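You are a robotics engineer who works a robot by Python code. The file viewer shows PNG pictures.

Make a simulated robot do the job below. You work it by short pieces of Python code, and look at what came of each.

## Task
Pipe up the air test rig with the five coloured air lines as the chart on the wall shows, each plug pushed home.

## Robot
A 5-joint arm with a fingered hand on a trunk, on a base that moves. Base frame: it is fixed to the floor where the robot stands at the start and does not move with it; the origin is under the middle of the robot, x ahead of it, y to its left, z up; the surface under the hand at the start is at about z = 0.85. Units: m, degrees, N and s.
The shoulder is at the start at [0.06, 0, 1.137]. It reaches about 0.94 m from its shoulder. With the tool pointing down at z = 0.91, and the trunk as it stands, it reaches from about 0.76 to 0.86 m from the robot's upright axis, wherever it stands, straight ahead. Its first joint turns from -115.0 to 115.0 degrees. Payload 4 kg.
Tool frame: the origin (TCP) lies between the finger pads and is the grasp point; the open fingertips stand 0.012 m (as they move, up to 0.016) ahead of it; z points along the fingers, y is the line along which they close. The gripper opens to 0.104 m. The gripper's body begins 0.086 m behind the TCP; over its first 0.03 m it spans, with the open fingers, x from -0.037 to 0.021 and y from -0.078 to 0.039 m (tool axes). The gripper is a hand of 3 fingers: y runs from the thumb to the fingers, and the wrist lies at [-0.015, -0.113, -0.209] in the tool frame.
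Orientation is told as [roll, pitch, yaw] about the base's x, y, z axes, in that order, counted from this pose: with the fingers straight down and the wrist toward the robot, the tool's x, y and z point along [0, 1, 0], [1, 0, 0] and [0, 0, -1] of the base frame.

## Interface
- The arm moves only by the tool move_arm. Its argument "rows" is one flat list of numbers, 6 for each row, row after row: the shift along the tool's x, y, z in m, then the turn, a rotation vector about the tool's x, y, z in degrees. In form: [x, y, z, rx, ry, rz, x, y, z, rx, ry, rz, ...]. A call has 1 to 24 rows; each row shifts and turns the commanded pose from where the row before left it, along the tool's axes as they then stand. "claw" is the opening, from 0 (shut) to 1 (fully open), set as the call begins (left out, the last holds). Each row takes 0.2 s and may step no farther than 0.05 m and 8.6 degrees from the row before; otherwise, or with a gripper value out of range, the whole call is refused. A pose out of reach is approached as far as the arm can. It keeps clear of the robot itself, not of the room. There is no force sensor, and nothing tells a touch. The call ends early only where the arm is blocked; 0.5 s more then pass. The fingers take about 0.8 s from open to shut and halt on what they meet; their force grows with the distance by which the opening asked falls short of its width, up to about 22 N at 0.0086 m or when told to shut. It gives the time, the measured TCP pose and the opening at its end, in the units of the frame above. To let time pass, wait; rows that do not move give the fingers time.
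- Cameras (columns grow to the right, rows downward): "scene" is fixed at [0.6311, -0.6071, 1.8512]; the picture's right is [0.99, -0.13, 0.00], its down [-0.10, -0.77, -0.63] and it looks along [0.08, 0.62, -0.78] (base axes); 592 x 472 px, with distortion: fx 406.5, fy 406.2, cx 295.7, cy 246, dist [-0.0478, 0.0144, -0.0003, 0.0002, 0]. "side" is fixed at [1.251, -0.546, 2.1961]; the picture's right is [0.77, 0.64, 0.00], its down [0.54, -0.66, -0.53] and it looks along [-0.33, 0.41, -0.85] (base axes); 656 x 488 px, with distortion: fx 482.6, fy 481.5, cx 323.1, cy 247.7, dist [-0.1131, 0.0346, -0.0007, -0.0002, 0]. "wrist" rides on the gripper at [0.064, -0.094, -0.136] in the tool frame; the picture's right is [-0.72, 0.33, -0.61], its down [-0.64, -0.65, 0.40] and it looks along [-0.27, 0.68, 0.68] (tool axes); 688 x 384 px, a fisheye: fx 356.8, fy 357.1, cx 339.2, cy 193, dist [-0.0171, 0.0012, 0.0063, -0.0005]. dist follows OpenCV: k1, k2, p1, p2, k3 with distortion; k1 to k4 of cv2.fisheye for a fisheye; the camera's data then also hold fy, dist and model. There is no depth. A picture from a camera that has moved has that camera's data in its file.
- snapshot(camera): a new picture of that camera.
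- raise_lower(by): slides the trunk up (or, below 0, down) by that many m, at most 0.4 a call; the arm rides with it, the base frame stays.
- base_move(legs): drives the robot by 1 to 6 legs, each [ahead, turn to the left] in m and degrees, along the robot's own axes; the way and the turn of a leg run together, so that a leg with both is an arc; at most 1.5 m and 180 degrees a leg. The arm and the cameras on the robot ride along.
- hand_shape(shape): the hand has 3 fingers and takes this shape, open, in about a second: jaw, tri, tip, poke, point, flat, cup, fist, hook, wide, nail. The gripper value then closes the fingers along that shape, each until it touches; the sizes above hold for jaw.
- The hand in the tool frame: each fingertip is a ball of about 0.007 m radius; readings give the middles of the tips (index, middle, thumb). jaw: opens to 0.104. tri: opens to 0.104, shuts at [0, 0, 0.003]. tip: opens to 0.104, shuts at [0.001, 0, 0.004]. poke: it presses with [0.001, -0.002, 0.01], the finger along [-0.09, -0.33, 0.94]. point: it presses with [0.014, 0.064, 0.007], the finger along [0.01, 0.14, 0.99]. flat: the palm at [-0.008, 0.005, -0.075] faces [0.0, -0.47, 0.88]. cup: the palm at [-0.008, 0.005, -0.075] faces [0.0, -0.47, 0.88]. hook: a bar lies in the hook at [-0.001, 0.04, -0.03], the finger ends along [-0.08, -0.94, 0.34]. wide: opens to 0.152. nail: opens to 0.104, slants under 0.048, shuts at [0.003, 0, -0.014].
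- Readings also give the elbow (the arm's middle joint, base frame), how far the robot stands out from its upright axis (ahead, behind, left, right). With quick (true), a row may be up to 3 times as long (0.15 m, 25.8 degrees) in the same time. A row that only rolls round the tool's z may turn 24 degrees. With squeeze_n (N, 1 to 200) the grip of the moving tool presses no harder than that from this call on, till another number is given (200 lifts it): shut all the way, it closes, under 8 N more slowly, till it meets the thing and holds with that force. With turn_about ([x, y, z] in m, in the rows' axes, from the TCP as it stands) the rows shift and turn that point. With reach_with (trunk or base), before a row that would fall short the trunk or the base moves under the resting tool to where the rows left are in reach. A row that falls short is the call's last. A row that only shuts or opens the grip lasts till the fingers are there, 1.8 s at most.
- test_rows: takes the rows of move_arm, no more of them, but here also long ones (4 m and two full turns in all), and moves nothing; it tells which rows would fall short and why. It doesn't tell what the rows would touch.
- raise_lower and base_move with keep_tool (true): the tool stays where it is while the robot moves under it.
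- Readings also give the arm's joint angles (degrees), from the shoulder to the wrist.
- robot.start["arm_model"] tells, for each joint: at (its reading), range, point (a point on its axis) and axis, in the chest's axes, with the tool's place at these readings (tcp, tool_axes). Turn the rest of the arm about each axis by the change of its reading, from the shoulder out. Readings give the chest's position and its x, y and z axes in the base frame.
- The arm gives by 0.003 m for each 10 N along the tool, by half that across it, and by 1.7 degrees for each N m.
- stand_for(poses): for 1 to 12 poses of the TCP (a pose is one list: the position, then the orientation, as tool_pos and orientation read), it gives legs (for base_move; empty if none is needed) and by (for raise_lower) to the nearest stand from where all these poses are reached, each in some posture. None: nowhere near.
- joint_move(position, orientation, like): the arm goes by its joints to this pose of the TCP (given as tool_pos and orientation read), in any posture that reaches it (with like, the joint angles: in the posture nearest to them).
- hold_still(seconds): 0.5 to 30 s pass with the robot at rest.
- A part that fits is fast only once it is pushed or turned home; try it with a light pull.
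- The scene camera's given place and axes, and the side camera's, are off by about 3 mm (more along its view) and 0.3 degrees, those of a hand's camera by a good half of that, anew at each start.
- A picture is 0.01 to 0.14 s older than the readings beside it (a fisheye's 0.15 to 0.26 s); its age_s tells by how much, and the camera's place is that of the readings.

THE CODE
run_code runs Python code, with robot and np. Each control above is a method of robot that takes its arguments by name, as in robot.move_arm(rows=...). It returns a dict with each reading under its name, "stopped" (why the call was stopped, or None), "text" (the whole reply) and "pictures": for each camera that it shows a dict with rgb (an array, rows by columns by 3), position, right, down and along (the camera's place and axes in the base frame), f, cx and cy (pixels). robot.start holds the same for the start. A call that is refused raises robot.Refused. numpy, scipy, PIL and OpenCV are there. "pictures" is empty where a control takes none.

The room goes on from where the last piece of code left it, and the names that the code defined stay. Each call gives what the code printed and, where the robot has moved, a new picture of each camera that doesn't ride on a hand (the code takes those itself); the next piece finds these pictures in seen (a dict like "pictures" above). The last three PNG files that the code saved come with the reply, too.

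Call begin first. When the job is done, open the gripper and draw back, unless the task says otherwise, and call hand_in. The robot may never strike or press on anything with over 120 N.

Request:
begin()

```text
The code runs in /workdir/runs/start0.
time: 0.0
tool_pos: [0.5641, 0.3695, 1.2029]
orientation: [-0.1, 0.1, 34.2]
opening: 0.1037
shape: jaw
fingertips: [[0.0059, 0.0576, 0.0032], [-0.0108, 0.0588, 0.0041], [0.0003, -0.0587, 0.0022]]
joint angles: [-34.3, 19.9, 0.0, 80.9, 0.0, 42.0, 0.0]
elbow: [0.1844, 0.0863, 1.4468]
trunk travel left (down, up): [-0.65, 0.34]
robot x, y, heading: [-0.0001, 0.0027, -0.2]
stands out: [0.638, 0.286, 0.417, 0.326]
chest position: [0.0004, 0.0067, 1.1373]
chest axes: [[1.0, 0.0, -0.0003], [0.0, 1.0, -0.0059], [0.0003, 0.0059, 1.0]]
at 0 s; pictures: scene, side
```

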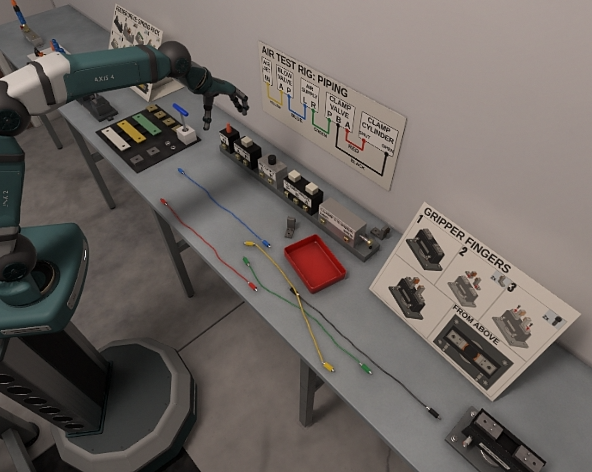

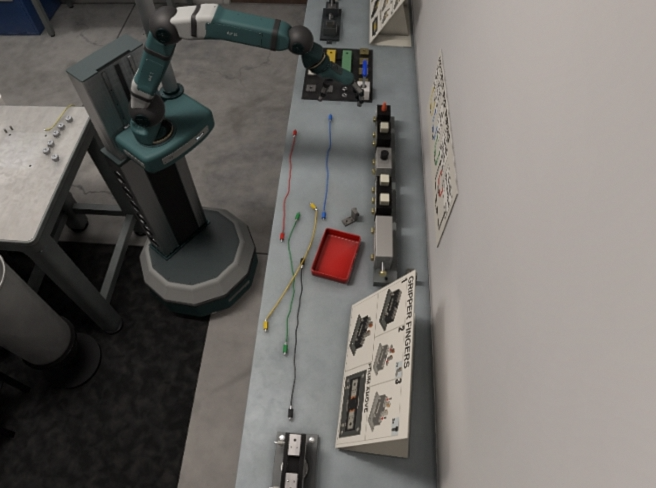

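```python
import numpy as np, cv2, json
from PIL import Image
s=robot.start
for k,v in s.items():
    if k not in('pictures','text'): print(k,v)
for k,p in s['pictures'].items():
    print(k,{a:b for a,b in p.items() if a!='rgb'})
w=robot.snapshot(camera='wrist')
print(w['text'])
print({a:b for a,b in w['pictures']['wrist'].items() if a!='rgb'})
Image.fromarray(w['pictures']['wrist']['rgb']).resize((1376,768),Image.LANCZOS).save('w.png')
Image.fromarray(s['pictures']['scene']['rgb']).crop((140,30,460,430)).resize((1120,1400),Image.LANCZOS).save('s.png')
Image.fromarray(s['pictures']['side']['rgb']).crop((240,80,470,440)).resize((920,1440),Image.LANCZOS).save('d.png')
```

```text
stopped None
time 0.0
tool_pos [0.5641, 0.3695, 1.2029]
orientation [-0.1, 0.1, 34.2]
opening 0.1037
shape jaw
fingertips [[0.0059, 0.0576, 0.0032], [-0.0108, 0.0588, 0.0041], [0.0003, -0.0587, 0.0022]]
joint angles [-34.3, 19.9, 0.0, 80.9, 0.0, 42.0, 0.0]
elbow [0.1844, 0.0863, 1.4468]
trunk travel left (down, up) [-0.65, 0.34]
robot x, y, heading [-0.0001, 0.0027, -0.2]
stands out [0.638, 0.286, 0.417, 0.326]
chest position [0.0004, 0.0067, 1.1373]
chest axes [[1.0, 0.0, -0.0003], [0.0, 1.0, -0.0059], [0.0003, 0.0059, 1.0]]
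arm_model {'at': [-34.26, 19.9, 0.0, 80.91, 0.0, 42.04, 0.05], 'range': [[-112.0, 112.0], [-18.0, 155.0], [0.0, 0.0], [2.0, 147.0], [0.0, 0.0], [-115.0, 115.0], [-172.0, 172.0]], 'point': [[0.0597, -0.0062, -0.1006], [0.0597, -0.0067, -0.0006], [0.0883, 0.0122, 0.0952], [0.1841, 0.0763, 0.3063], [0.282, 0.1429, 0.3221], [0.4778, 0.2765, 0.2777], [0.5128, 0.3006, 0.2221]], 'axis': [[0.0003, 0.0059, -1.0], [-0.563, 0.8265, 0.0047], [0.0, 0.0, 0.0], [-0.563, 0.8265, 0.0047], [0.0, 0.0, 0.0], [-0.563, 0.8265, 0.0047], [0.4994, 0.3447, -0.7948]], 'slides': [False, False, False, False, False, False, False], 'tcp': [0.5636, 0.3544, 0.0693], 'tool_axes': [[-0.5625, 0.8268, 0.0052], [0.8268, 0.5624, 0.0063], [0.0022, 0.0079, -1.0]]}
scene {'position': array([ 0.6311, -0.6071,  1.8512]), 'right': array([ 0.9914, -0.1312,  0.    ]), 'down': array([-0.1023, -0.7732, -0.6259]), 'along': array([ 0.0821,  0.6205, -0.7799]), 'f': 406.5, 'cx': 295.7, 'cy': 246.0, 'fy': 406.2, 'dist': array([-0.0478,  0.0144, -0.0003,  0.0002,  0.    ]), 'model': 'radial', 'age_s': 0.073}
wrist {'position': array([0.4497, 0.3708, 1.3376]), 'right': array([ 0.6736, -0.4089,  0.6157]), 'down': array([-0.179 , -0.8985, -0.4008]), 'along': array([ 0.7171,  0.1598, -0.6784]), 'f': 356.8, 'cx': 339.2, 'cy': 193.0, 'fy': 357.1, 'dist': array([-0.0171,  0.0012,  0.0063, -0.0005]), 'model': 'fisheye', 'age_s': 0.249}
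side {'position': array([ 1.251 , -0.546 ,  2.1961]), 'right': array([0.772 , 0.6357, 0.    ]), 'down': array([ 0.5405, -0.6564, -0.5263]), 'along': array([-0.3346,  0.4063, -0.8503]), 'f': 482.6, 'cx': 323.1, 'cy': 247.7, 'fy': 481.5, 'dist': array([-0.1131,  0.0346, -0.0007, -0.0002,  0.    ]), 'model': 'radial', 'age_s': 0.082}
taken
{'position': array([0.4497, 0.3708, 1.3376]), 'right': array([ 0.6736, -0.4089,  0.6157]), 'down': array([-0.179 , -0.8985, -0.4008]), 'along': array([ 0.7171,  0.1598, -0.6784]), 'f': 356.8, 'cx': 339.2, 'cy': 193.0, 'fy': 357.1, 'dist': array([-0.0171,  0.0012,  0.0063, -0.0005]), 'model': 'fisheye', 'age_s': 0.249}
at 0 s; pictures: w.png, s.png, d.png
```

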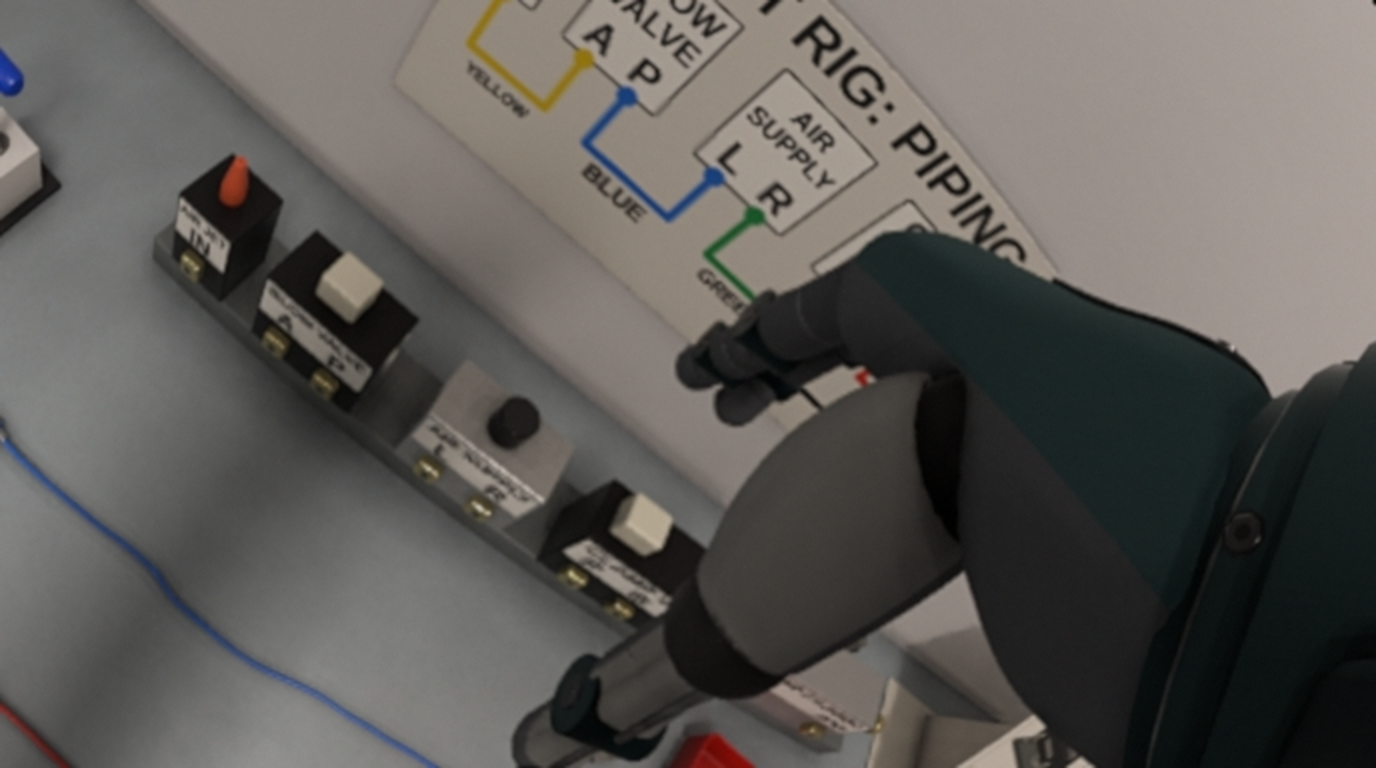

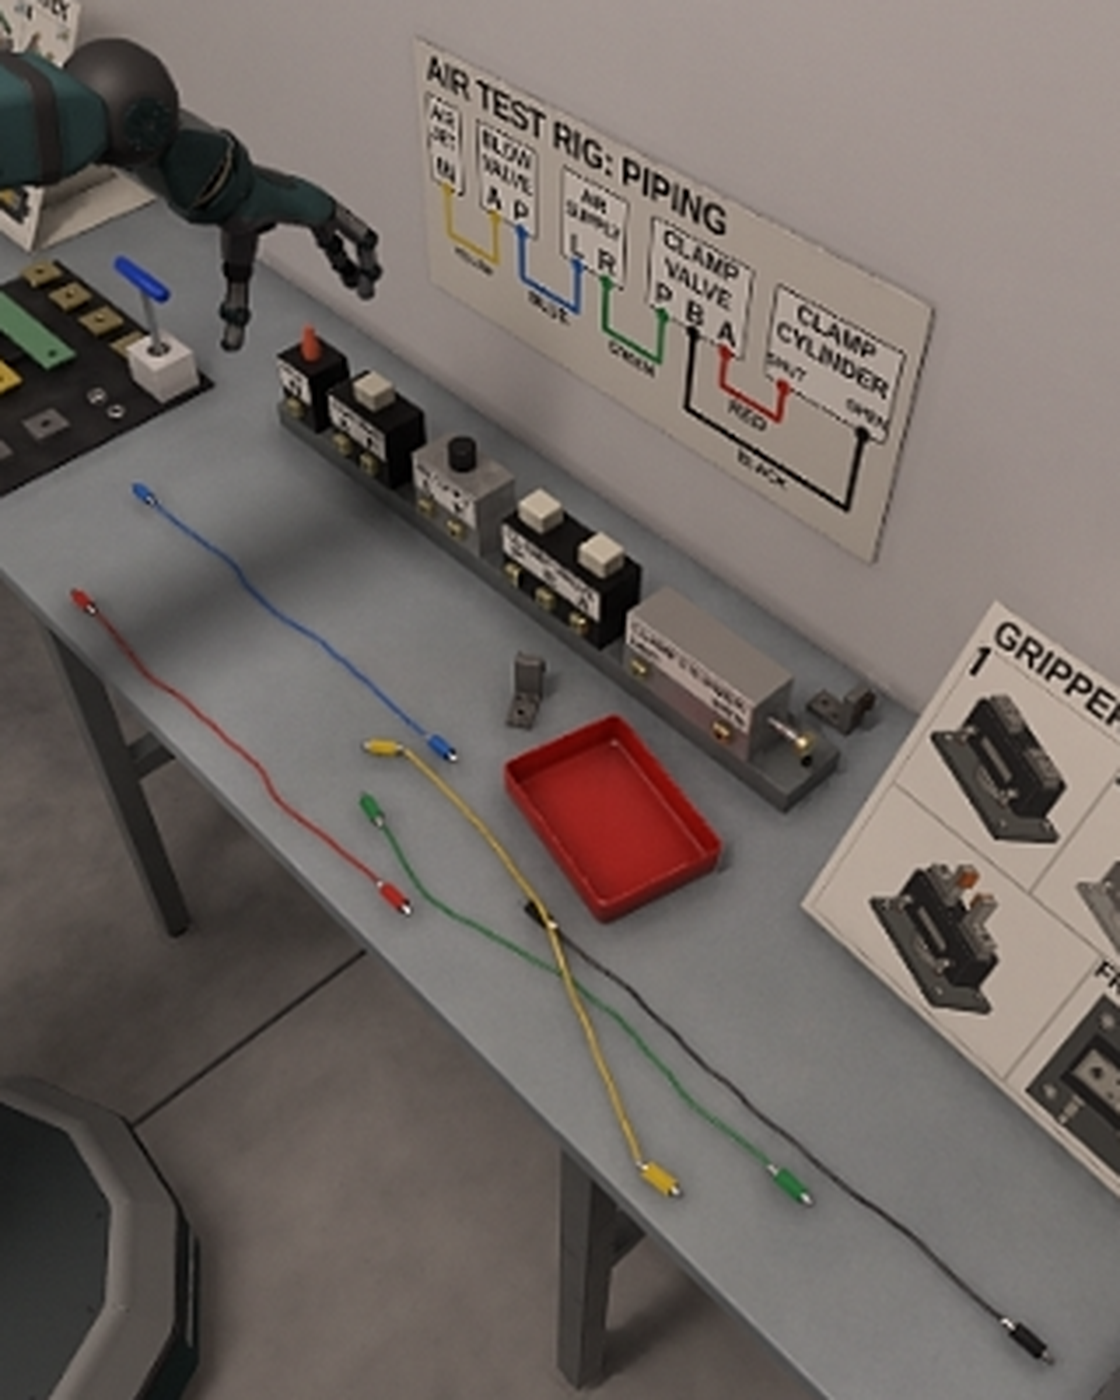

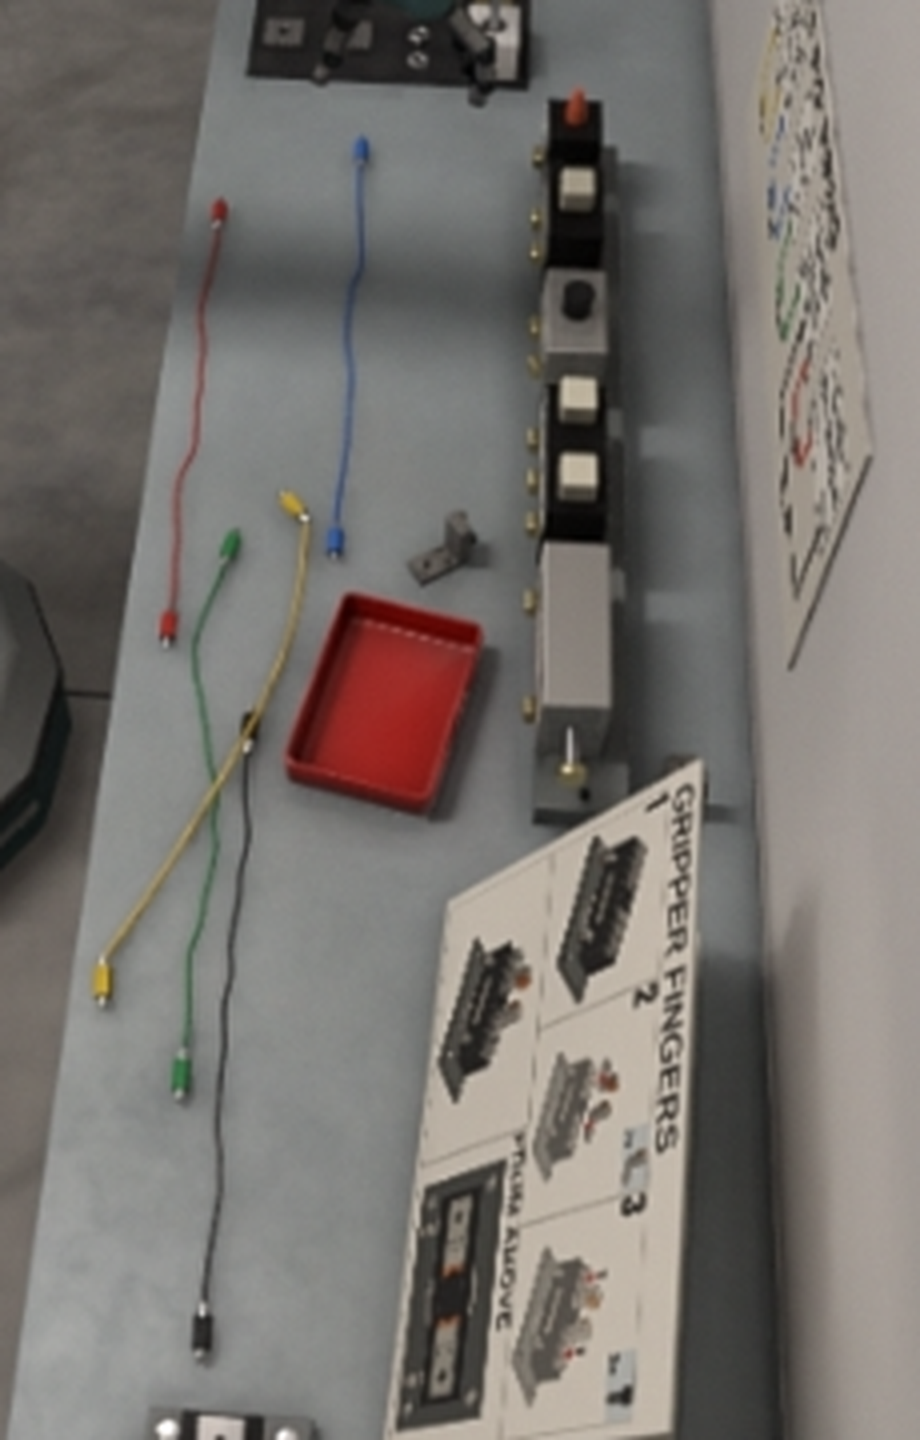

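```python
import time
from scipy.spatial.transform import Rotation as Rot
from scipy.optimize import least_squares
np.set_printoptions(precision=4,suppress=True,linewidth=160)
def camR(c):
    M=np.array([c['right'],c['down'],c['along']],float)
    U,_,V=np.linalg.svd(M); return U@V
def Kof(c): return np.array([[c['f'],0,c['cx']],[0,c['fy'],c['cy']],[0,0,1.]])
def ray(c,px):
    p=np.array(px,float).reshape(-1,1,2)
    if c['model']=='fisheye': q=cv2.fisheye.undistortPoints(p,Kof(c),np.array(c['dist'],float))
    else: q=cv2.undistortPoints(p,Kof(c),np.array(c['dist'],float))
    q=q.reshape(-1,2); d=np.c_[q,np.ones(len(q))]@camR(c)
    d/=np.linalg.norm(d,axis=1,keepdims=True)
    return d[0] if np.ndim(px)==1 else d
def proj(c,P):
    X=(np.atleast_2d(P)-c['position'])@camR(c).T
    D=c['dist']
    if c['model']=='fisheye':
        r=np.hypot(X[:,0],X[:,1])+1e-12; th=np.arctan2(r,X[:,2])
        td=th*(1+D[0]*th**2+D[1]*th**4+D[2]*th**6+D[3]*th**8)
        x=X[:,0]/r*td; y=X[:,1]/r*td
    else:
        a=X[:,0]/X[:,2]; b=X[:,1]/X[:,2]; r2=a*a+b*b
        k=1+D[0]*r2+D[1]*r2**2+D[4]*r2**3
        x=a*k+2*D[2]*a*b+D[3]*(r2+2*a*a); y=b*k+D[2]*(r2+2*b*b)+2*D[3]*a*b
    o=np.c_[c['f']*x+c['cx'],c['fy']*y+c['cy']]
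    return o[0] if np.ndim(P)==1 else o
def onz(c,px,z):
    d=ray(c,px); t=(z-c['position'][2])/d[...,2]
    return c['position']+d*np.asarray(t)[...,None]
def tri(obs):
    A=np.zeros((3,3)); b=np.zeros(3)
    for c,px in obs:
        d=ray(c,px); M=np.eye(3)-np.outer(d,d); A+=M; b+=M@c['position']
    P=np.linalg.solve(A,b)
    return P,[round(float(np.linalg.norm(proj(c,P)-px)),1) for c,px in obs]
sc=s['pictures']['scene']; sd=s['pictures']['side']; w0=w['pictures']['wrist']
fs=lambda x,y:np.array([140+(x+.5)/3.5-.5,30+(y+.5)/3.5-.5])
fd=lambda x,y:np.array([240+(x+.5)/4-.5,80+(y+.5)/4-.5])
pts={'IN':((294,408),(539,157)),'bA':((343,446),(536,218)),'bP':((368,464),(535,251)),'L':((427,505),(534,326)),'R':((456,528),(534,363)),
'cP':((513,573),(532,437)),'cB':((545,599),(532,479)),'cA':((578,624),(531,521)),'SHUT':((640,668),(530,601)),'OPEN':((721,733),(528,708)),
'blue1':((143,494),(362,151)),'blue2':((441,746),(336,539)),'red1':((82,600),(220,211)),'red2':((395,898),(169,625)),
'yel1':((381,747),(292,505)),'yel2':((659,1178),(102,981)),'gr1':((370,807),(231,546)),'gr2':((791,1186),(181,1074)),'bk1':((538,912),(249,728)),'bk2':((1027,1340),(202,1333)),
'tray1':((507,764),(347,594)),'tray2':((617,716),(482,622)),'tray3':((719,850),(432,803)),'tray4':((603,905),(289,765)),'brk':((530,658),(458,517)),'card1':((803,905),(448,900)),'card2':((996,601),(701,760))}
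P0={}
for k,(a,b) in pts.items():
    P,e=tri([(sc,fs(*a)),(sd,fd(*b))]); P0[k]=P; print(k,P,e)
```

```text
IN [0.5295 0.6353 0.9164] [0.9, 0.9]
bA [0.5776 0.5641 0.9191] [0.5, 0.5]
bP [0.6019 0.529  0.9208] [0.8, 0.7]
L [0.6563 0.4526 0.9253] [1.1, 1.0]
R [0.6811 0.419  0.9232] [0.9, 0.9]
cP [0.7281 0.3522 0.9218] [0.8, 0.8]
cB [0.7536 0.318  0.9186] [0.7, 0.7]
cA [0.7789 0.282  0.9191] [0.7, 0.7]
SHUT [0.8253 0.2177 0.9214] [1.1, 1.1]
OPEN [0.8819 0.1392 0.9164] [1.2, 1.1]
blue1 [0.3655 0.5725 0.8713] [1.0, 0.9]
blue2 [0.6445 0.194  0.8709] [1.0, 0.9]
red1 [0.3142 0.4204 0.8735] [1.0, 0.9]
red2 [0.5932 0.0403 0.869 ] [1.0, 0.9]
yel1 [0.592  0.1987 0.871 ] [1.3, 1.2]
yel2 [ 0.7651 -0.2239  0.8669] [1.6, 1.4]
gr1 [0.5787 0.1346 0.8687] [1.5, 1.4]
gr2 [ 0.8582 -0.2408  0.8646] [1.3, 1.1]
bk1 [0.708  0.0089 0.8706] [1.6, 1.4]
bk2 [ 0.992  -0.3692  0.8623] [1.9, 1.6]
tray1 [0.6986 0.1426 0.899 ] [1.4, 1.3]
tray2 [0.8002 0.1898 0.8954] [0.5, 0.4]
tray3 [0.8643 0.0444 0.8786] [1.5, 1.4]
tray4 [ 0.7596 -0.0021  0.8859] [1.9, 1.7]
brk [0.7304 0.2467 0.9189] [0.6, 0.5]
card1 [ 0.923  -0.0107  0.8695] [1.1, 1.0]
card2 [1.0499 0.0689 1.1227] [1.5, 1.5]
at 0 s; pictures: none, as the robot has not moved
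```

```python
TH=np.radians(35.4)
N=np.array([np.cos(TH),np.sin(TH),0]); L=np.array([-np.sin(TH),np.cos(TH),0]); Z=np.array([0,0,1.])
B=np.array([N,L,Z])  # base->bench
tob=lambda P:np.asarray(P)@B.T
frb=lambda P:np.asarray(P)@B
for k,P in P0.items(): print(k,tob(P))
def ortho(c,z,nr,lr,res,grid=0.1):
    # image: up = +n, left = +l
    n=np.arange(nr[1],nr[0],-res); l=np.arange(lr[1],lr[0],-res)
    ll,nn=np.meshgrid(l,n); P=frb(np.c_[nn.ravel(),ll.ravel(),np.full(nn.size,z)])
    px=proj(c,P).astype(np.float32)
    X=(P-c['position'])@camR(c).T
    bad=(X[:,2]/np.linalg.norm(X,axis=1))<(0.2 if c['model']=='fisheye' else 0.6)
    px[bad]=-10
    px=px.reshape(nn.shape+(2,))
    im=cv2.remap(np.ascontiguousarray(c['rgb']),px[...,0],px[...,1],cv2.INTER_CUBIC)
    if grid:
        for g in np.arange(np.ceil(nr[0]/grid)*grid,nr[1],grid):
            y=int(round((nr[1]-g)/res)); im[y:y+1,::6]=(255,255,0); cv2.putText(im,'%.2f'%g,(2,y-2),0,0.45,(255,255,0),1)
        for g in np.arange(np.ceil(lr[0]/grid)*grid,lr[1],grid):
            x=int(round((lr[1]-g)/res)); im[::6,x:x+1]=(255,255,0); cv2.putText(im,'%.2f'%g,(x+2,12),0,0.45,(255,255,0),1)
    return im
def save(im,name): Image.fromarray(im).save(name)
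save(np.vstack([ortho(sc,0.866,(0.4,1.0),(-1.0,0.5),0.001),ortho(sd,0.866,(0.4,1.0),(-1.0,0.5),0.001)]),'o.png')
save(np.hstack([ortho(sd,0.0,(-1.2,1.0),(-1.2,1.2),0.003,0.2),ortho(sd,0.8,(-1.2,1.0),(-1.2,1.2),0.003,0.2)]),'f.png')
```

```text
IN [0.7997 0.2111 0.9164]
bA [0.7976 0.1252 0.9191]
bP [0.7971 0.0826 0.9208]
L [ 0.7971 -0.0113  0.9253]
R [ 0.7979 -0.053   0.9232]
cP [ 0.7975 -0.1347  0.9218]
cB [ 0.7984 -0.1773  0.9186]
cA [ 0.7983 -0.2214  0.9191]
SHUT [ 0.7988 -0.3006  0.9214]
OPEN [ 0.7996 -0.3974  0.9164]
blue1 [0.6296 0.2549 0.8713]
blue2 [ 0.6377 -0.2152  0.8709]
red1 [0.4997 0.1607 0.8735]
red2 [ 0.5069 -0.3107  0.869 ]
yel1 [ 0.5977 -0.181   0.871 ]
yel2 [ 0.494  -0.6257  0.8669]
gr1 [ 0.5497 -0.2255  0.8687]
gr2 [ 0.56   -0.6934  0.8646]
bk1 [ 0.5823 -0.4029  0.8706]
bk2 [ 0.5947 -0.8756  0.8623]
tray1 [ 0.6521 -0.2885  0.899 ]
tray2 [ 0.7622 -0.3088  0.8954]
tray3 [ 0.7303 -0.4645  0.8786]
tray4 [ 0.6179 -0.4417  0.8859]
brk [ 0.7383 -0.222   0.9189]
card1 [ 0.7461 -0.5434  0.8695]
card2 [ 0.8958 -0.552   1.1227]
at 0 s; pictures: o.png, f.png
```

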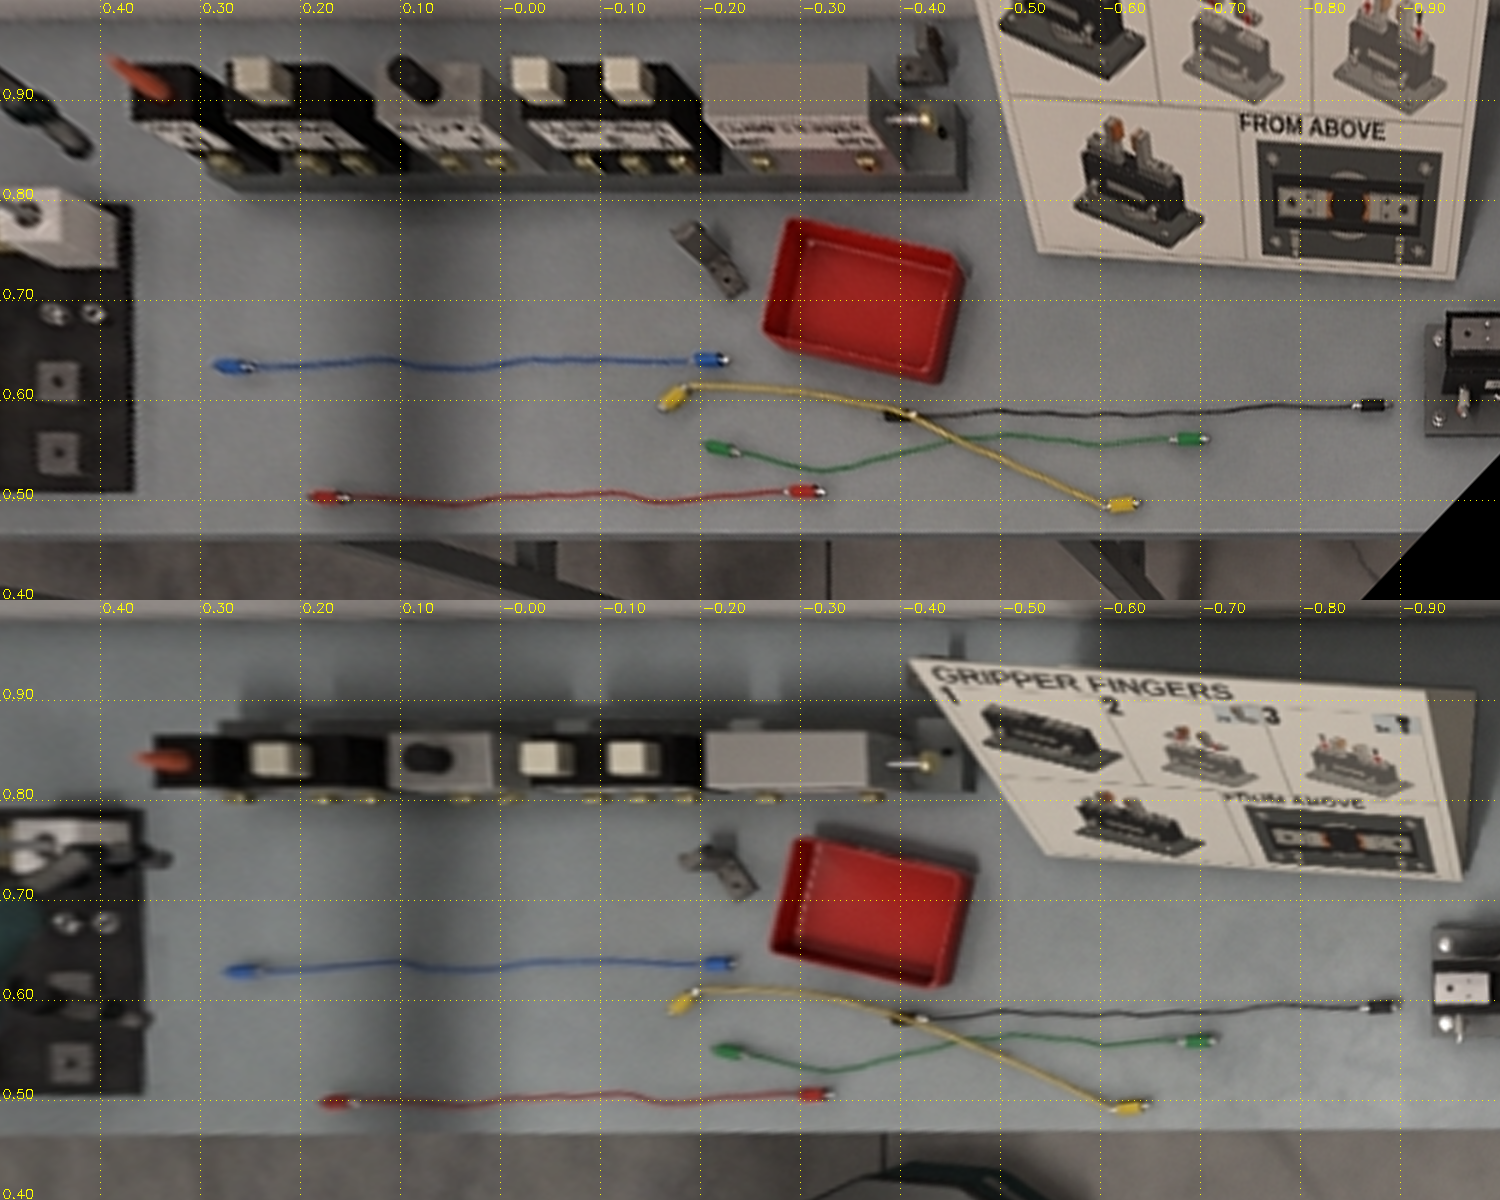

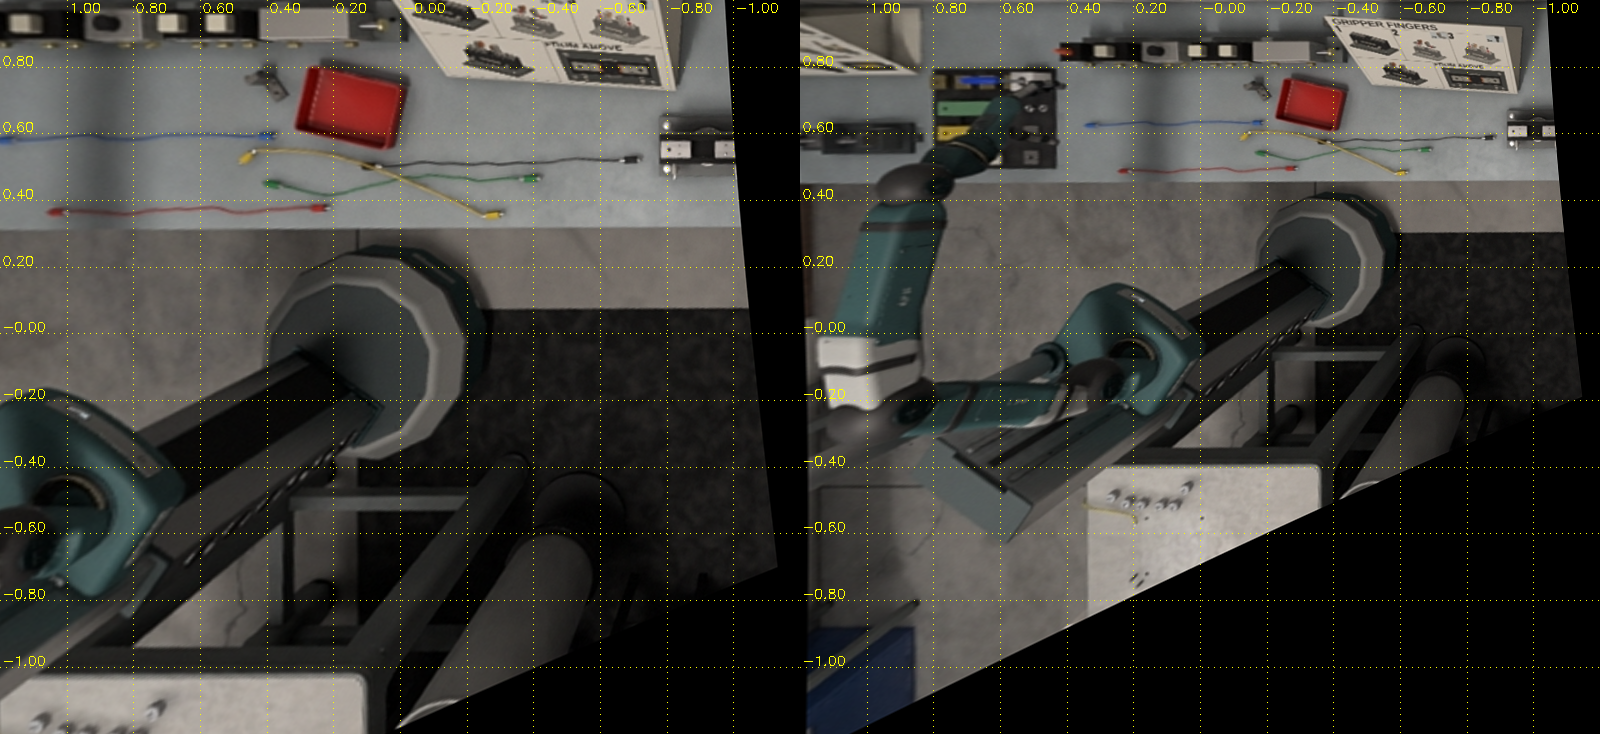

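```python
am=s['arm_model']; JI=[0,1,3,5,6]
Q0=np.array(am['at'])[JI]; QR=np.array(am['range'])[JI]
AX=np.array(am['axis'])[JI]; AX/=np.linalg.norm(AX,axis=1,keepdims=True); PT=np.array(am['point'])[JI]
def orth(M):
    U,_,V=np.linalg.svd(M); return U@V
def mk(R,p):
    T=np.eye(4); T[:3,:3]=R; T[:3,3]=p; return T
inv=np.linalg.inv
T00=mk(orth(np.array(am['tool_axes']).T),am['tcp'])
R0=np.array([[0,1,0],[1,0,0],[0,0,-1.]]).T
def ori2R(o): return Rot.from_euler('xyz',o,degrees=True).as_matrix()@R0
def R2ori(R): return Rot.from_matrix(R@R0.T).as_euler('xyz',degrees=True)
def rv(v): return Rot.from_rotvec(np.asarray(v,float),degrees=True).as_matrix()
def fkc(q,all=False):
    T=np.eye(4); pts=[]
    for i in range(5):
        pts.append((T@np.r_[PT[i],1])[:3])
        R=rv(AX[i]*(q[i]-Q0[i])); T=T@mk(R,PT[i]-R@PT[i])
    return (T@T00,np.array(pts)) if all else T@T00
def Tm(r): return mk(ori2R(r['orientation']),r['tool_pos'])
def Tch(r): return mk(orth(np.array(r['chest axes']).T),r['chest position'])
def qof(r): return np.array(r['joint angles'])[JI]
def dT(A,Bm):
    D=inv(A)@Bm; return np.r_[D[:3,3],Rot.from_matrix(D[:3,:3]).as_rotvec(degrees=True)]
print(dT(Tch(s)@fkc(Q0),Tm(s)))
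A_T=T00[:3,:3].T@AX[4]; print('roll axis in tool',A_T,'wrist',(inv(T00)@np.r_[PT[3],1]),(inv(T00)@np.r_[PT[4],1]))
def rows_q(qs):
    out=[]
    for a,b in zip(qs[:-1],qs[1:]): out+=list(dT(fkc(a),fkc(b)))
    return [float(x) for x in out]
for dq in ([0,0,0,0,60],[0,0,0,0,-90],[30,0,0,0,0],[0,15,10,12,0]):
    qs=[Q0+np.array(dq)*t for t in np.linspace(0,1,16)]
    print(dq,robot.test_rows(rows=rows_q(qs))['text'])
print(robot.test_rows(rows=[0,0,0,0,0,1.0]*8)['text'])
print(robot.test_rows(rows=[0,0,0.04,0,0,0]*7)['text'])
print(robot.test_rows(rows=[0.005,0,0,0,0,0]*10)['text'])
```

```text
[ 0.0066  0.0046  0.0015  0.2556 -0.1308  0.0265]
roll axis in tool [-0.0001  0.6018  0.7986] wrist [-0.0151 -0.1134 -0.2092  1.    ] [-0.0151 -0.0713 -0.1533  1.    ]
[0, 0, 0, 0, 60] every row is in reach
fingertips at the last pose, as now bent (base frame): [[0.63, 0.392, 1.208], [0.626, 0.379, 1.198], [0.517, 0.409, 1.234]]
[0, 0, 0, 0, -90] every row is in reach
fingertips at the last pose, as now bent (base frame): [[0.597, 0.378, 1.182], [0.609, 0.387, 1.191], [0.618, 0.28, 1.243]]
[30, 0, 0, 0, 0] every row is in reach
fingertips at the last pose, as now bent (base frame): [[0.738, 0.075, 1.2], [0.74, 0.058, 1.199], [0.621, 0.06, 1.201]]
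[0, 15, 10, 12, 0] every row is in reach
fingertips at the last pose, as now bent (base frame): [[0.5, 0.326, 0.942], [0.509, 0.312, 0.941], [0.426, 0.269, 1.014]]
every row is in reach
fingertips at the last pose, as now bent (base frame): [[0.615, 0.395, 1.2], [0.624, 0.381, 1.199], [0.513, 0.338, 1.201]]
every row is in reach
fingertips at the last pose, as now bent (base frame): [[0.61, 0.402, 0.92], [0.621, 0.388, 0.919], [0.517, 0.331, 0.921]]
would fall short: row 9 (row 9: the arm can't take that pose from this posture; short by 0.007 m and 2.0 degrees; no clear posture reaches the last pose from here; it does with the base -0.1 m ahead and 0.0 to the left and the trunk moved by 0.15; with reach_with the robot looks for a place from which the rows are in reach)
fingertips at the last pose, as now bent (base frame): [[0.582, 0.443, 1.2], [0.593, 0.43, 1.199], [0.489, 0.372, 1.201]]
at 0 s; pictures: scene, side
```

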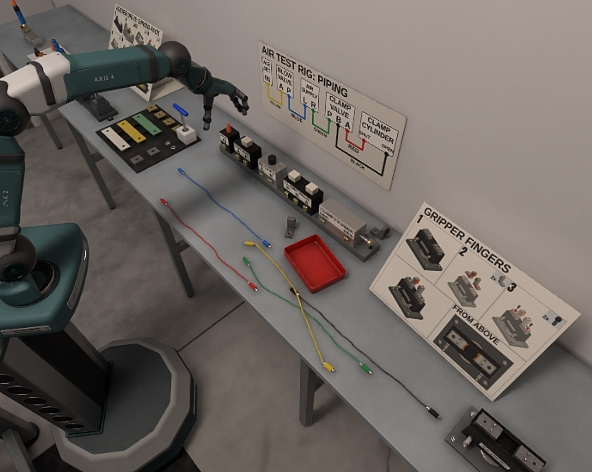

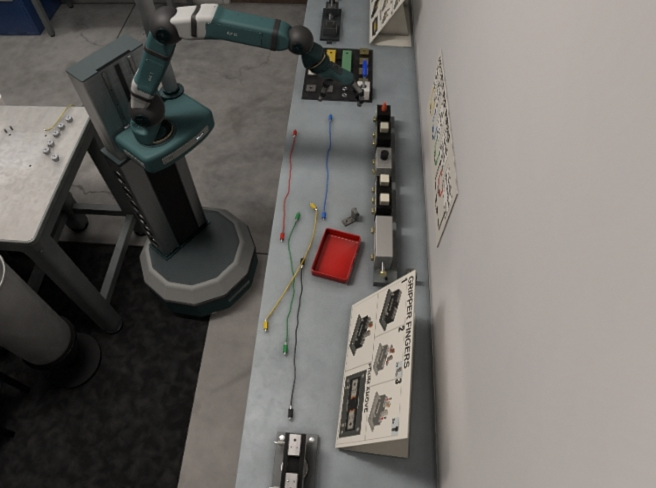

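```python
LOG=[]
cur=s
def upd(r,show=True):
    global cur
    cur=r; LOG.append({k:v for k,v in r.items() if k not in('pictures',)})
    if show or r['stopped']:
        x,y,h=r['robot x, y, heading']
        print('t',r['time'],'tcp(b)',tob(r['tool_pos']),'ori',r['orientation'],'q',qof(r),'open',r['opening'],'base(b)',tob([x,y,0])[:2],round(h-35.4,1),'chz',r['chest position'][2],'STOP' if r['stopped'] else '',r['stopped'] or '')
    return r
r=upd(robot.base_move(legs=[[0,35.4],[0.05,0]]))
print(r['text'])
print(dT(Tch(r)@fkc(qof(r)),Tm(r)))
print(robot.test_rows(rows=[0]*6)['text'])
print((Tm(r)@np.c_[np.array(r['fingertips']),np.ones(3)].T).T)
```

```text
t 3.1 tcp(b) [0.6153 0.3685 1.2024] ori [0.1, 0.3, 70.3] q [-34.4  20.1  80.5  42.4   0. ] open 0.1037 base(b) [0.0489 0.0035] 0.4 chz 1.1375  
time: 3.1
tool_pos: [0.2881, 0.6568, 1.2024]
orientation: [0.1, 0.3, 70.3]
opening: 0.1037
shape: jaw
fingertips: [[0.0059, 0.0576, 0.0032], [-0.0108, 0.0588, 0.0041], [0.0003, -0.0587, 0.0022]]
joint angles: [-34.4, 20.1, 0.0, 80.5, 0.0, 42.4, 0.0]
elbow: [0.1436, 0.2078, 1.4441]
trunk travel left (down, up): [-0.65, 0.34]
robot x, y, heading: [0.0378, 0.0312, 35.8]
stands out: [0.642, 0.286, 0.412, 0.326]
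chest position: [0.0432, 0.0318, 1.1375]
chest axes: [[0.8099, 0.5865, -0.0034], [-0.5865, 0.8099, -0.0003], [0.0026, 0.0022, 1.0]]
[ 0.0046  0.0049  0.0029  0.341  -0.2666  0.018 ]
every row is in reach
fingertips at the last pose, as now bent (base frame): [[0.299, 0.713, 1.2], [0.316, 0.708, 1.199], [0.266, 0.601, 1.201]]
[[0.302  0.713  1.1989 1.    ]
 [0.3181 0.7085 1.198  1.    ]
 [0.268  0.6016 1.2005 1.    ]]
at 3 s; pictures: scene, side
```

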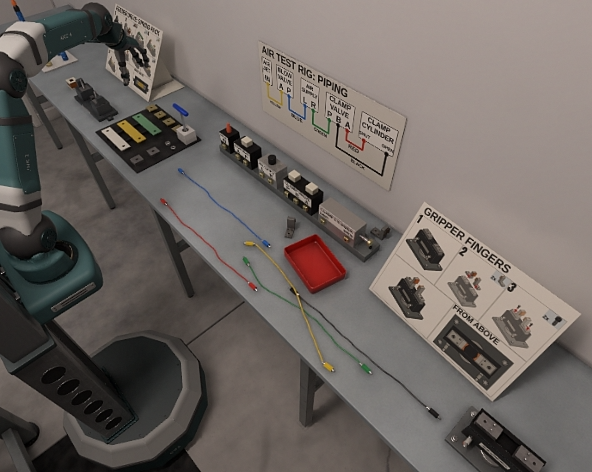

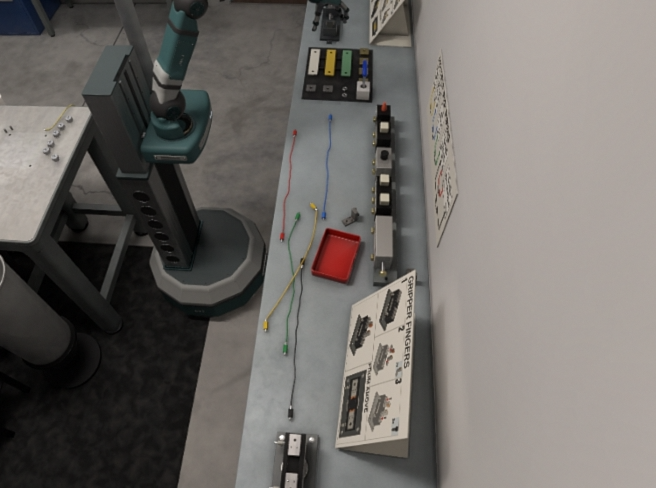

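```python
import re
t0=time.time(); tr=robot.test_rows(rows=[0]*6); print(tr, time.time()-t0)
def probe(row):
    t=robot.test_rows(rows=[float(x) for x in row])['text']
    return np.array(json.loads(re.search(r'\(base frame\): (\[\[.*?\]\])',t).group(1)))
t0=time.time()
def getcmd():
    ft=np.array(cur['fingertips']); A=[];Bq=[]
    for row in ([0,0,0,0,0,0],[0,0,-0.5,0,0,0],[0.5,0,0,0,0,0],[0,-0.5,0,0,0,0]):
        A.append(ft+row[:3]); Bq.append(probe(row))
    A=np.vstack(A);Bq=np.vstack(Bq)
    R=Rot.align_vectors(Bq-Bq.mean(0),A-A.mean(0))[0].as_matrix()
    p=Bq.mean(0)-R@A.mean(0)
    return mk(R,p),np.abs(A@R.T+p-Bq).max()
Tc,e=getcmd(); print(Tc,e,R2ori(Tc[:3,:3]),time.time()-t0); print(dT(Tc,Tm(cur)))
```

```text
{'stopped': None, 'text': 'every row is in reach\nfingertips at the last pose, as now bent (base frame): [[0.299, 0.713, 1.2], [0.316, 0.708, 1.199], [0.266, 0.601, 1.201]]', 'every row is in reach': '', 'fingertips at the last pose, as now bent (base frame)': [[0.299, 0.713, 1.2], [0.316, 0.708, 1.199], [0.266, 0.601, 1.201]], 'pictures': {}} 0.1044309139251709
[[-0.941   0.3383 -0.0017  0.2856]
 [ 0.3383  0.941  -0.0036  0.6566]
 [ 0.0004 -0.0039 -1.      1.2033]
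 [ 0.      0.      0.      1.    ]] 0.0009165382827908131 [ 0.0237  0.2261 70.2243] 1.129777193069458
[-0.0023  0.0011  0.0009  0.074   0.0759 -0.0756]
at 3 s; pictures: scene, side
```

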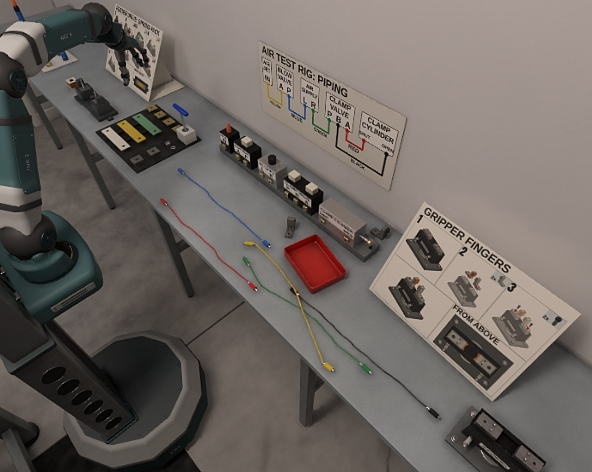

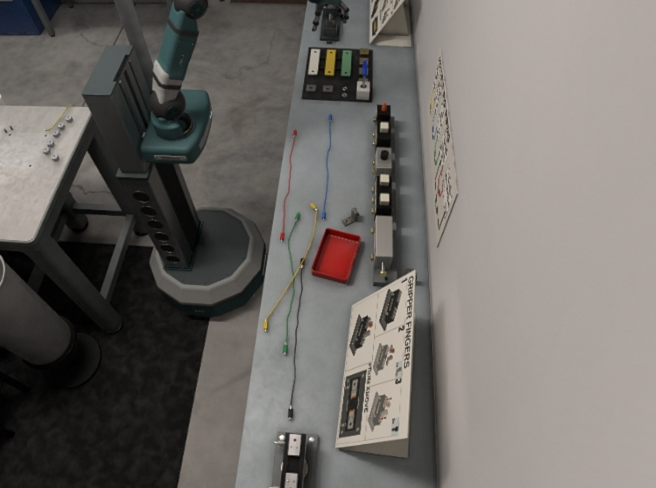

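```python
AT=np.array([0,np.sin(np.radians(37)),np.cos(np.radians(37))]); WT=np.array([-0.0151,-0.1134,-0.2092])
Tch0=Tch(s)
def Rof(psi,S,rho): return rv([0,0,psi])@rv([0,S-143,0])@R0@rv(AT*rho)
def basepose(r=None):
    r=r or cur; x,y,h=r['robot x, y, heading']; return np.array([x,y,h,r['chest position'][2]])
BP=basepose()
def shoulder(bp): return np.array([bp[0]+0.06*np.cos(np.radians(bp[2])),bp[1]+0.06*np.sin(np.radians(bp[2])),bp[3]])
L1=0.3414;L2=0.3566
def pose(p,S,rho,bp=None):
    bp=BP if bp is None else bp; sh=shoulder(bp); p=np.asarray(p,float)
    psi=np.degrees(np.arctan2(p[1]-sh[1],p[0]-sh[0]))
    for i in range(30):
        W=p+Rof(psi,S,rho)@WT; d=W-sh
        c,s_=np.cos(np.radians(psi)),np.sin(np.radians(psi))
        lat=-s_*d[0]+c*d[1]; psi+=np.degrees(lat/np.hypot(*(p-sh)[:2]))
        if abs(lat)<1e-7: break
    return mk(Rof(psi,S,rho),p),psi
def joints(p,S,rho,bp=None):
    bp=BP if bp is None else bp
    T,psi=pose(p,S,rho,bp); d=T[:3,3]+T[:3,:3]@WT-shoulder(bp); D=np.linalg.norm(d)
    if D>L1+L2-1e-4: return None,D
    el=np.degrees(np.arctan2(np.hypot(d[0],d[1]),d[2]))
    a1=np.degrees(np.arccos((L1**2+D*D-L2**2)/(2*L1*D))); bend=180-np.degrees(np.arccos((L1**2+L2**2-D*D)/(2*L1*L2)))
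    q2=el-a1-6.0; q4=bend+12.2
    return np.array([(bp[2]-psi+180)%360-180,q2,q4,S-q2-q4,rho]),D
def params(T):
    R=T[:3,:3]; p=T[:3,3]; a=R@AT; d=p+R@WT-shoulder(BP); psi=np.degrees(np.arctan2(d[1],d[0]))
    f=np.array([np.cos(np.radians(psi)),np.sin(np.radians(psi)),0])
    S=180-np.degrees(np.arctan2(a@f,-a[2]))
    v=Rot.from_matrix(Rof(psi,S,0).T@R).as_quat(); 
    if v[3]<0: v=-v
    rho=np.degrees(2*np.arctan2(v[:3]@AT,v[3]))
    return p.copy(),S,rho
print(params(Tc),joints(*params(Tc)),qof(cur), dT(Tc,pose(*params(Tc))[0]))
def mkrows(Ts):
    return [float(x) for a,b in zip(Ts[:-1],Ts[1:]) for x in dT(a,b)]
def runT(Ts,show=True,**kw):
    # Ts: list of poses after the current commanded one
    global Tc
    i=0
    while i<len(Ts):
        ch=Ts[i:i+24]; r=robot.move_arm(rows=mkrows([Tc]+ch),**kw); upd(r,False); i+=24; Tc=ch[-1].copy()
        if r['stopped'] or 'short' in r['text']:
            print('!!',r['text'].split('time:')[0],r['stopped']); Tc=getcmd()[0]; upd(r); return False
    if show: upd(r)
    return True
def path(T0,p,S,rho,step=0.03,astep=6,exact=None):
    p0,S0,r0=params(T0); p=np.asarray(p,float)
    n=int(max(1,np.ceil(np.linalg.norm(p-p0)/step),np.ceil((abs(S-S0)+abs(rho-r0)+abs(pose(p,S,rho)[1]-pose(p0,S0,r0)[1]))/astep)))
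    Ts=[]
    for t in np.arange(1,n+1)/n:
        a=(p0+(p-p0)*t,S0+(S-S0)*t,r0+(rho-r0)*t); q,D=joints(*a)
        assert q is not None and D<0.696,('reach',D)
        assert np.all(q>QR[:,0]) and np.all(q<QR[:,1]),('limit',q)
        Ts.append(pose(*a)[0])
    return Ts
def go(pb,S=None,rho=None,step=0.03,astep=6,show=True,**kw):
    p0,S0,r0=params(Tc)
    return runT(path(Tc,frb(pb),S0 if S is None else S,r0 if rho is None else rho,step,astep),show=show,**kw)
SN=[]
def snap(name='w.png',k=2):
    r=robot.snapshot(camera='wrist'); c=dict(r['pictures']['wrist']); c['Tc']=Tc.copy(); c['Tm']=Tm(cur); c['id']=len(SN); SN.append(c)
    if name: Image.fromarray(c['rgb']).resize((688*k,384*k),Image.LANCZOS).save(name)
    return c
for c in (w0,):
    print(inv(Tm(s))@mk(camR(c).T,c['position']))
go([0.60,0.15,1.0],143,0)
c=snap(); print(inv(Tm(cur))@mk(camR(c).T,c['position'])); print(dT(Tc,Tm(cur)),dT(Tc,getcmd()[0]))
```

```text
(array([0.2856, 0.6566, 1.2033]), np.float64(143.22661301511124), np.float64(-0.24298741029190446)) (array([-34.1829,  20.9677,  79.8663,  42.3927,  -0.243 ]), np.float64(0.5798642656317002)) [-34.4  20.1  80.5  42.4   0. ] [ 0.      0.      0.      0.0008 -0.169   0.0473]
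[[-0.7179 -0.6418 -0.2697  0.0651]
 [ 0.3262 -0.6524  0.6841 -0.0941]
 [-0.615   0.4031  0.6777 -0.1346]
 [ 0.      0.      0.      1.    ]]
t 5.5 tcp(b) [0.6024 0.1499 0.9997] ori [0.2, 0.2, 50.4] q [-14.8  16.7 121.9   4.4   0.2] open 0.1037 base(b) [0.0489 0.0035] 0.4 chz 1.1375  
[[-0.7183 -0.6424 -0.2671  0.0653]
 [ 0.3272 -0.6507  0.6852 -0.0942]
 [-0.614   0.4048  0.6776 -0.1344]
 [ 0.      0.      0.      1.    ]]
[-0.0007  0.0023  0.0003  0.2002  0.1998 -0.1273] [-0.0001  0.     -0.0001  0.0005  0.0253  0.024 ]
at 5 s; pictures: scene, side, w.png
```

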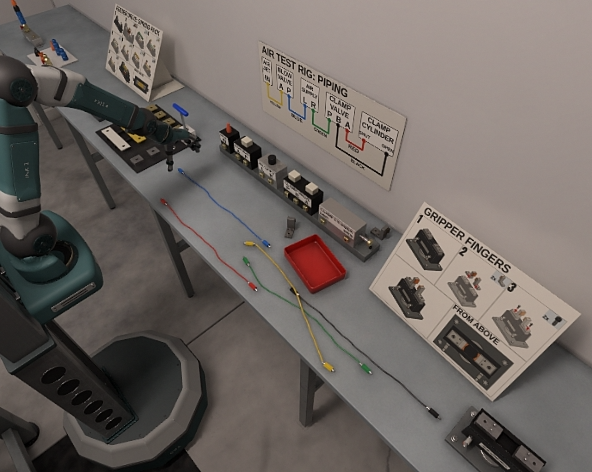

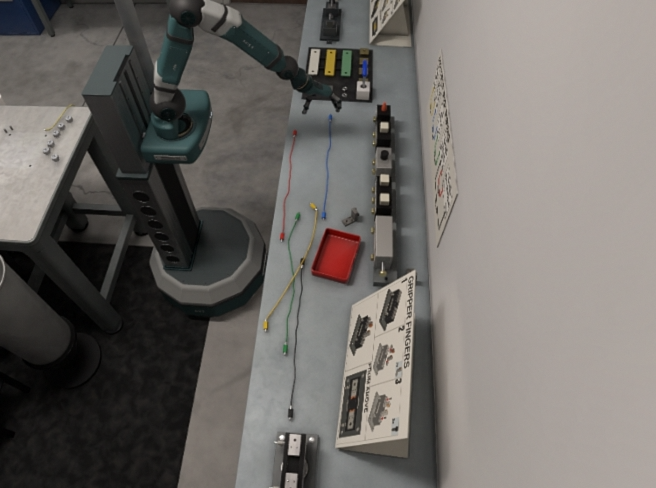

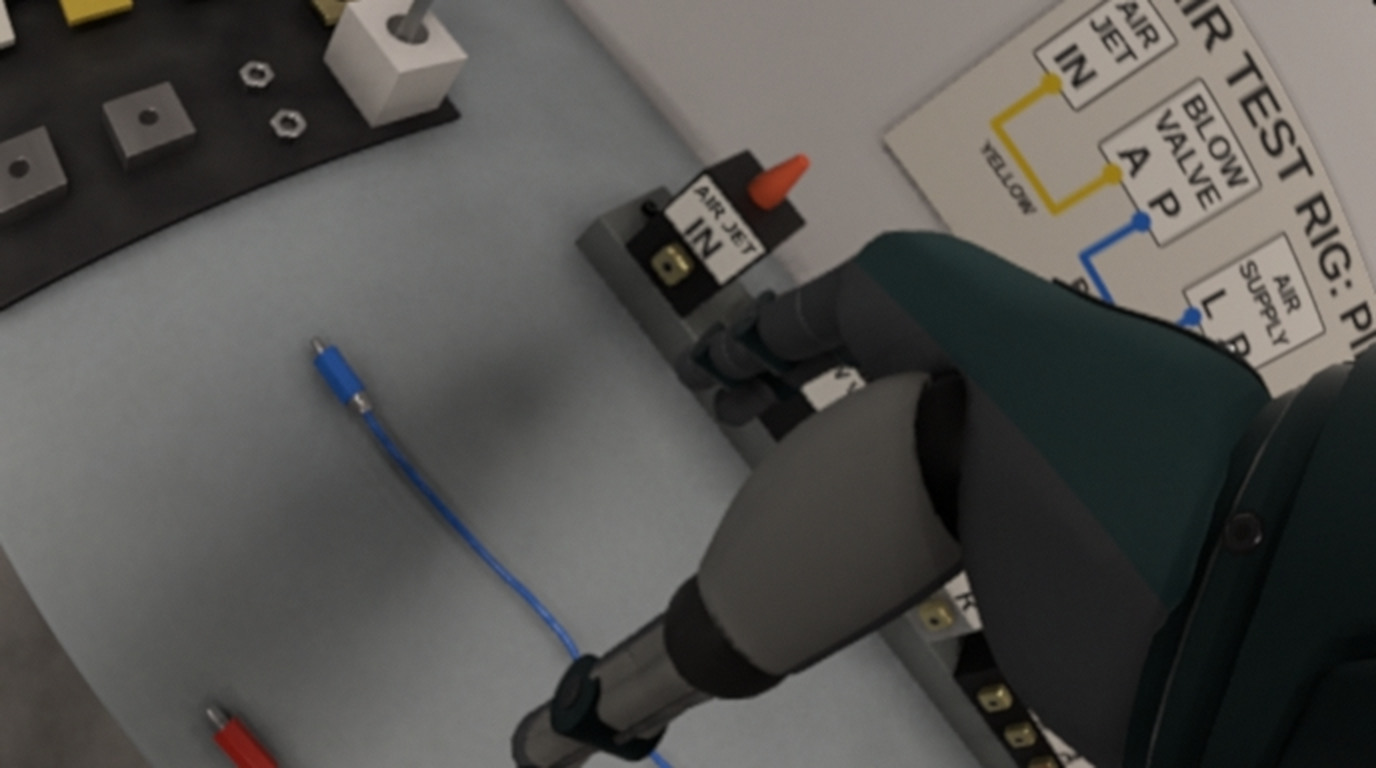

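```python
TC=inv(Tm(cur))@mk(camR(c).T,c['position'])   # camera in tool
def cam(c,T=None):
    T=(c['Tc'] if T is None else T)@TC; d=dict(c); d['position']=T[:3,3]; d['right'],d['down'],d['along']=T[:3,0],T[:3,1],T[:3,2]; return d
def crop(c,P,h=50,k=8):
    px=proj(cam(c) if 'Tc' in c else c,P) if len(P)==3 else np.array(P)
    x0,y0=int(round(px[0]))-h,int(round(px[1]))-h
    im=Image.fromarray(c['rgb']).crop((x0,y0,x0+2*h,y0+2*h)).resize((2*h*k,2*h*k),Image.BICUBIC)
    return np.array(im),(x0,y0)
Pb=onz(cam(c),[170,186],0.867); print(tob(Pb))
go([0.63,0.25,0.96],143,0)
go([0.63,0.25,0.90],143,0)
c1=snap('w1.png')
go([0.72,0.19,0.95],143,0)
c2=snap('w2.png')
save(np.hstack([crop(c1,Pb,60,6)[0],crop(c2,P0['IN'],60,6)[0]]),'c.png')
```

```text
[0.6232 0.2565 0.867 ]
t 7.6 tcp(b) [0.6295 0.2509 0.9593] ori [0.3, 0.1, 59.2] q [-23.7  29.4 109.8   3.7   0.4] open 0.1037 base(b) [0.0489 0.0035] 0.4 chz 1.1375  
t 8.5 tcp(b) [0.6305 0.2497 0.8981] ori [0.3, 0.1, 59.2] q [-23.6  36.9 110.   -4.    0.4] open 0.1035 base(b) [0.0489 0.0035] 0.4 chz 1.1375  
t 9.8 tcp(b) [0.7201 0.1923 0.9511] ori [0.2, 0.3, 51.3] q [-15.5  38.2  95.6   9.4   0.3] open 0.1035 base(b) [0.0489 0.0035] 0.4 chz 1.1375
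at 10 s; pictures: scene, side, w1.png, w2.png, c.png
```

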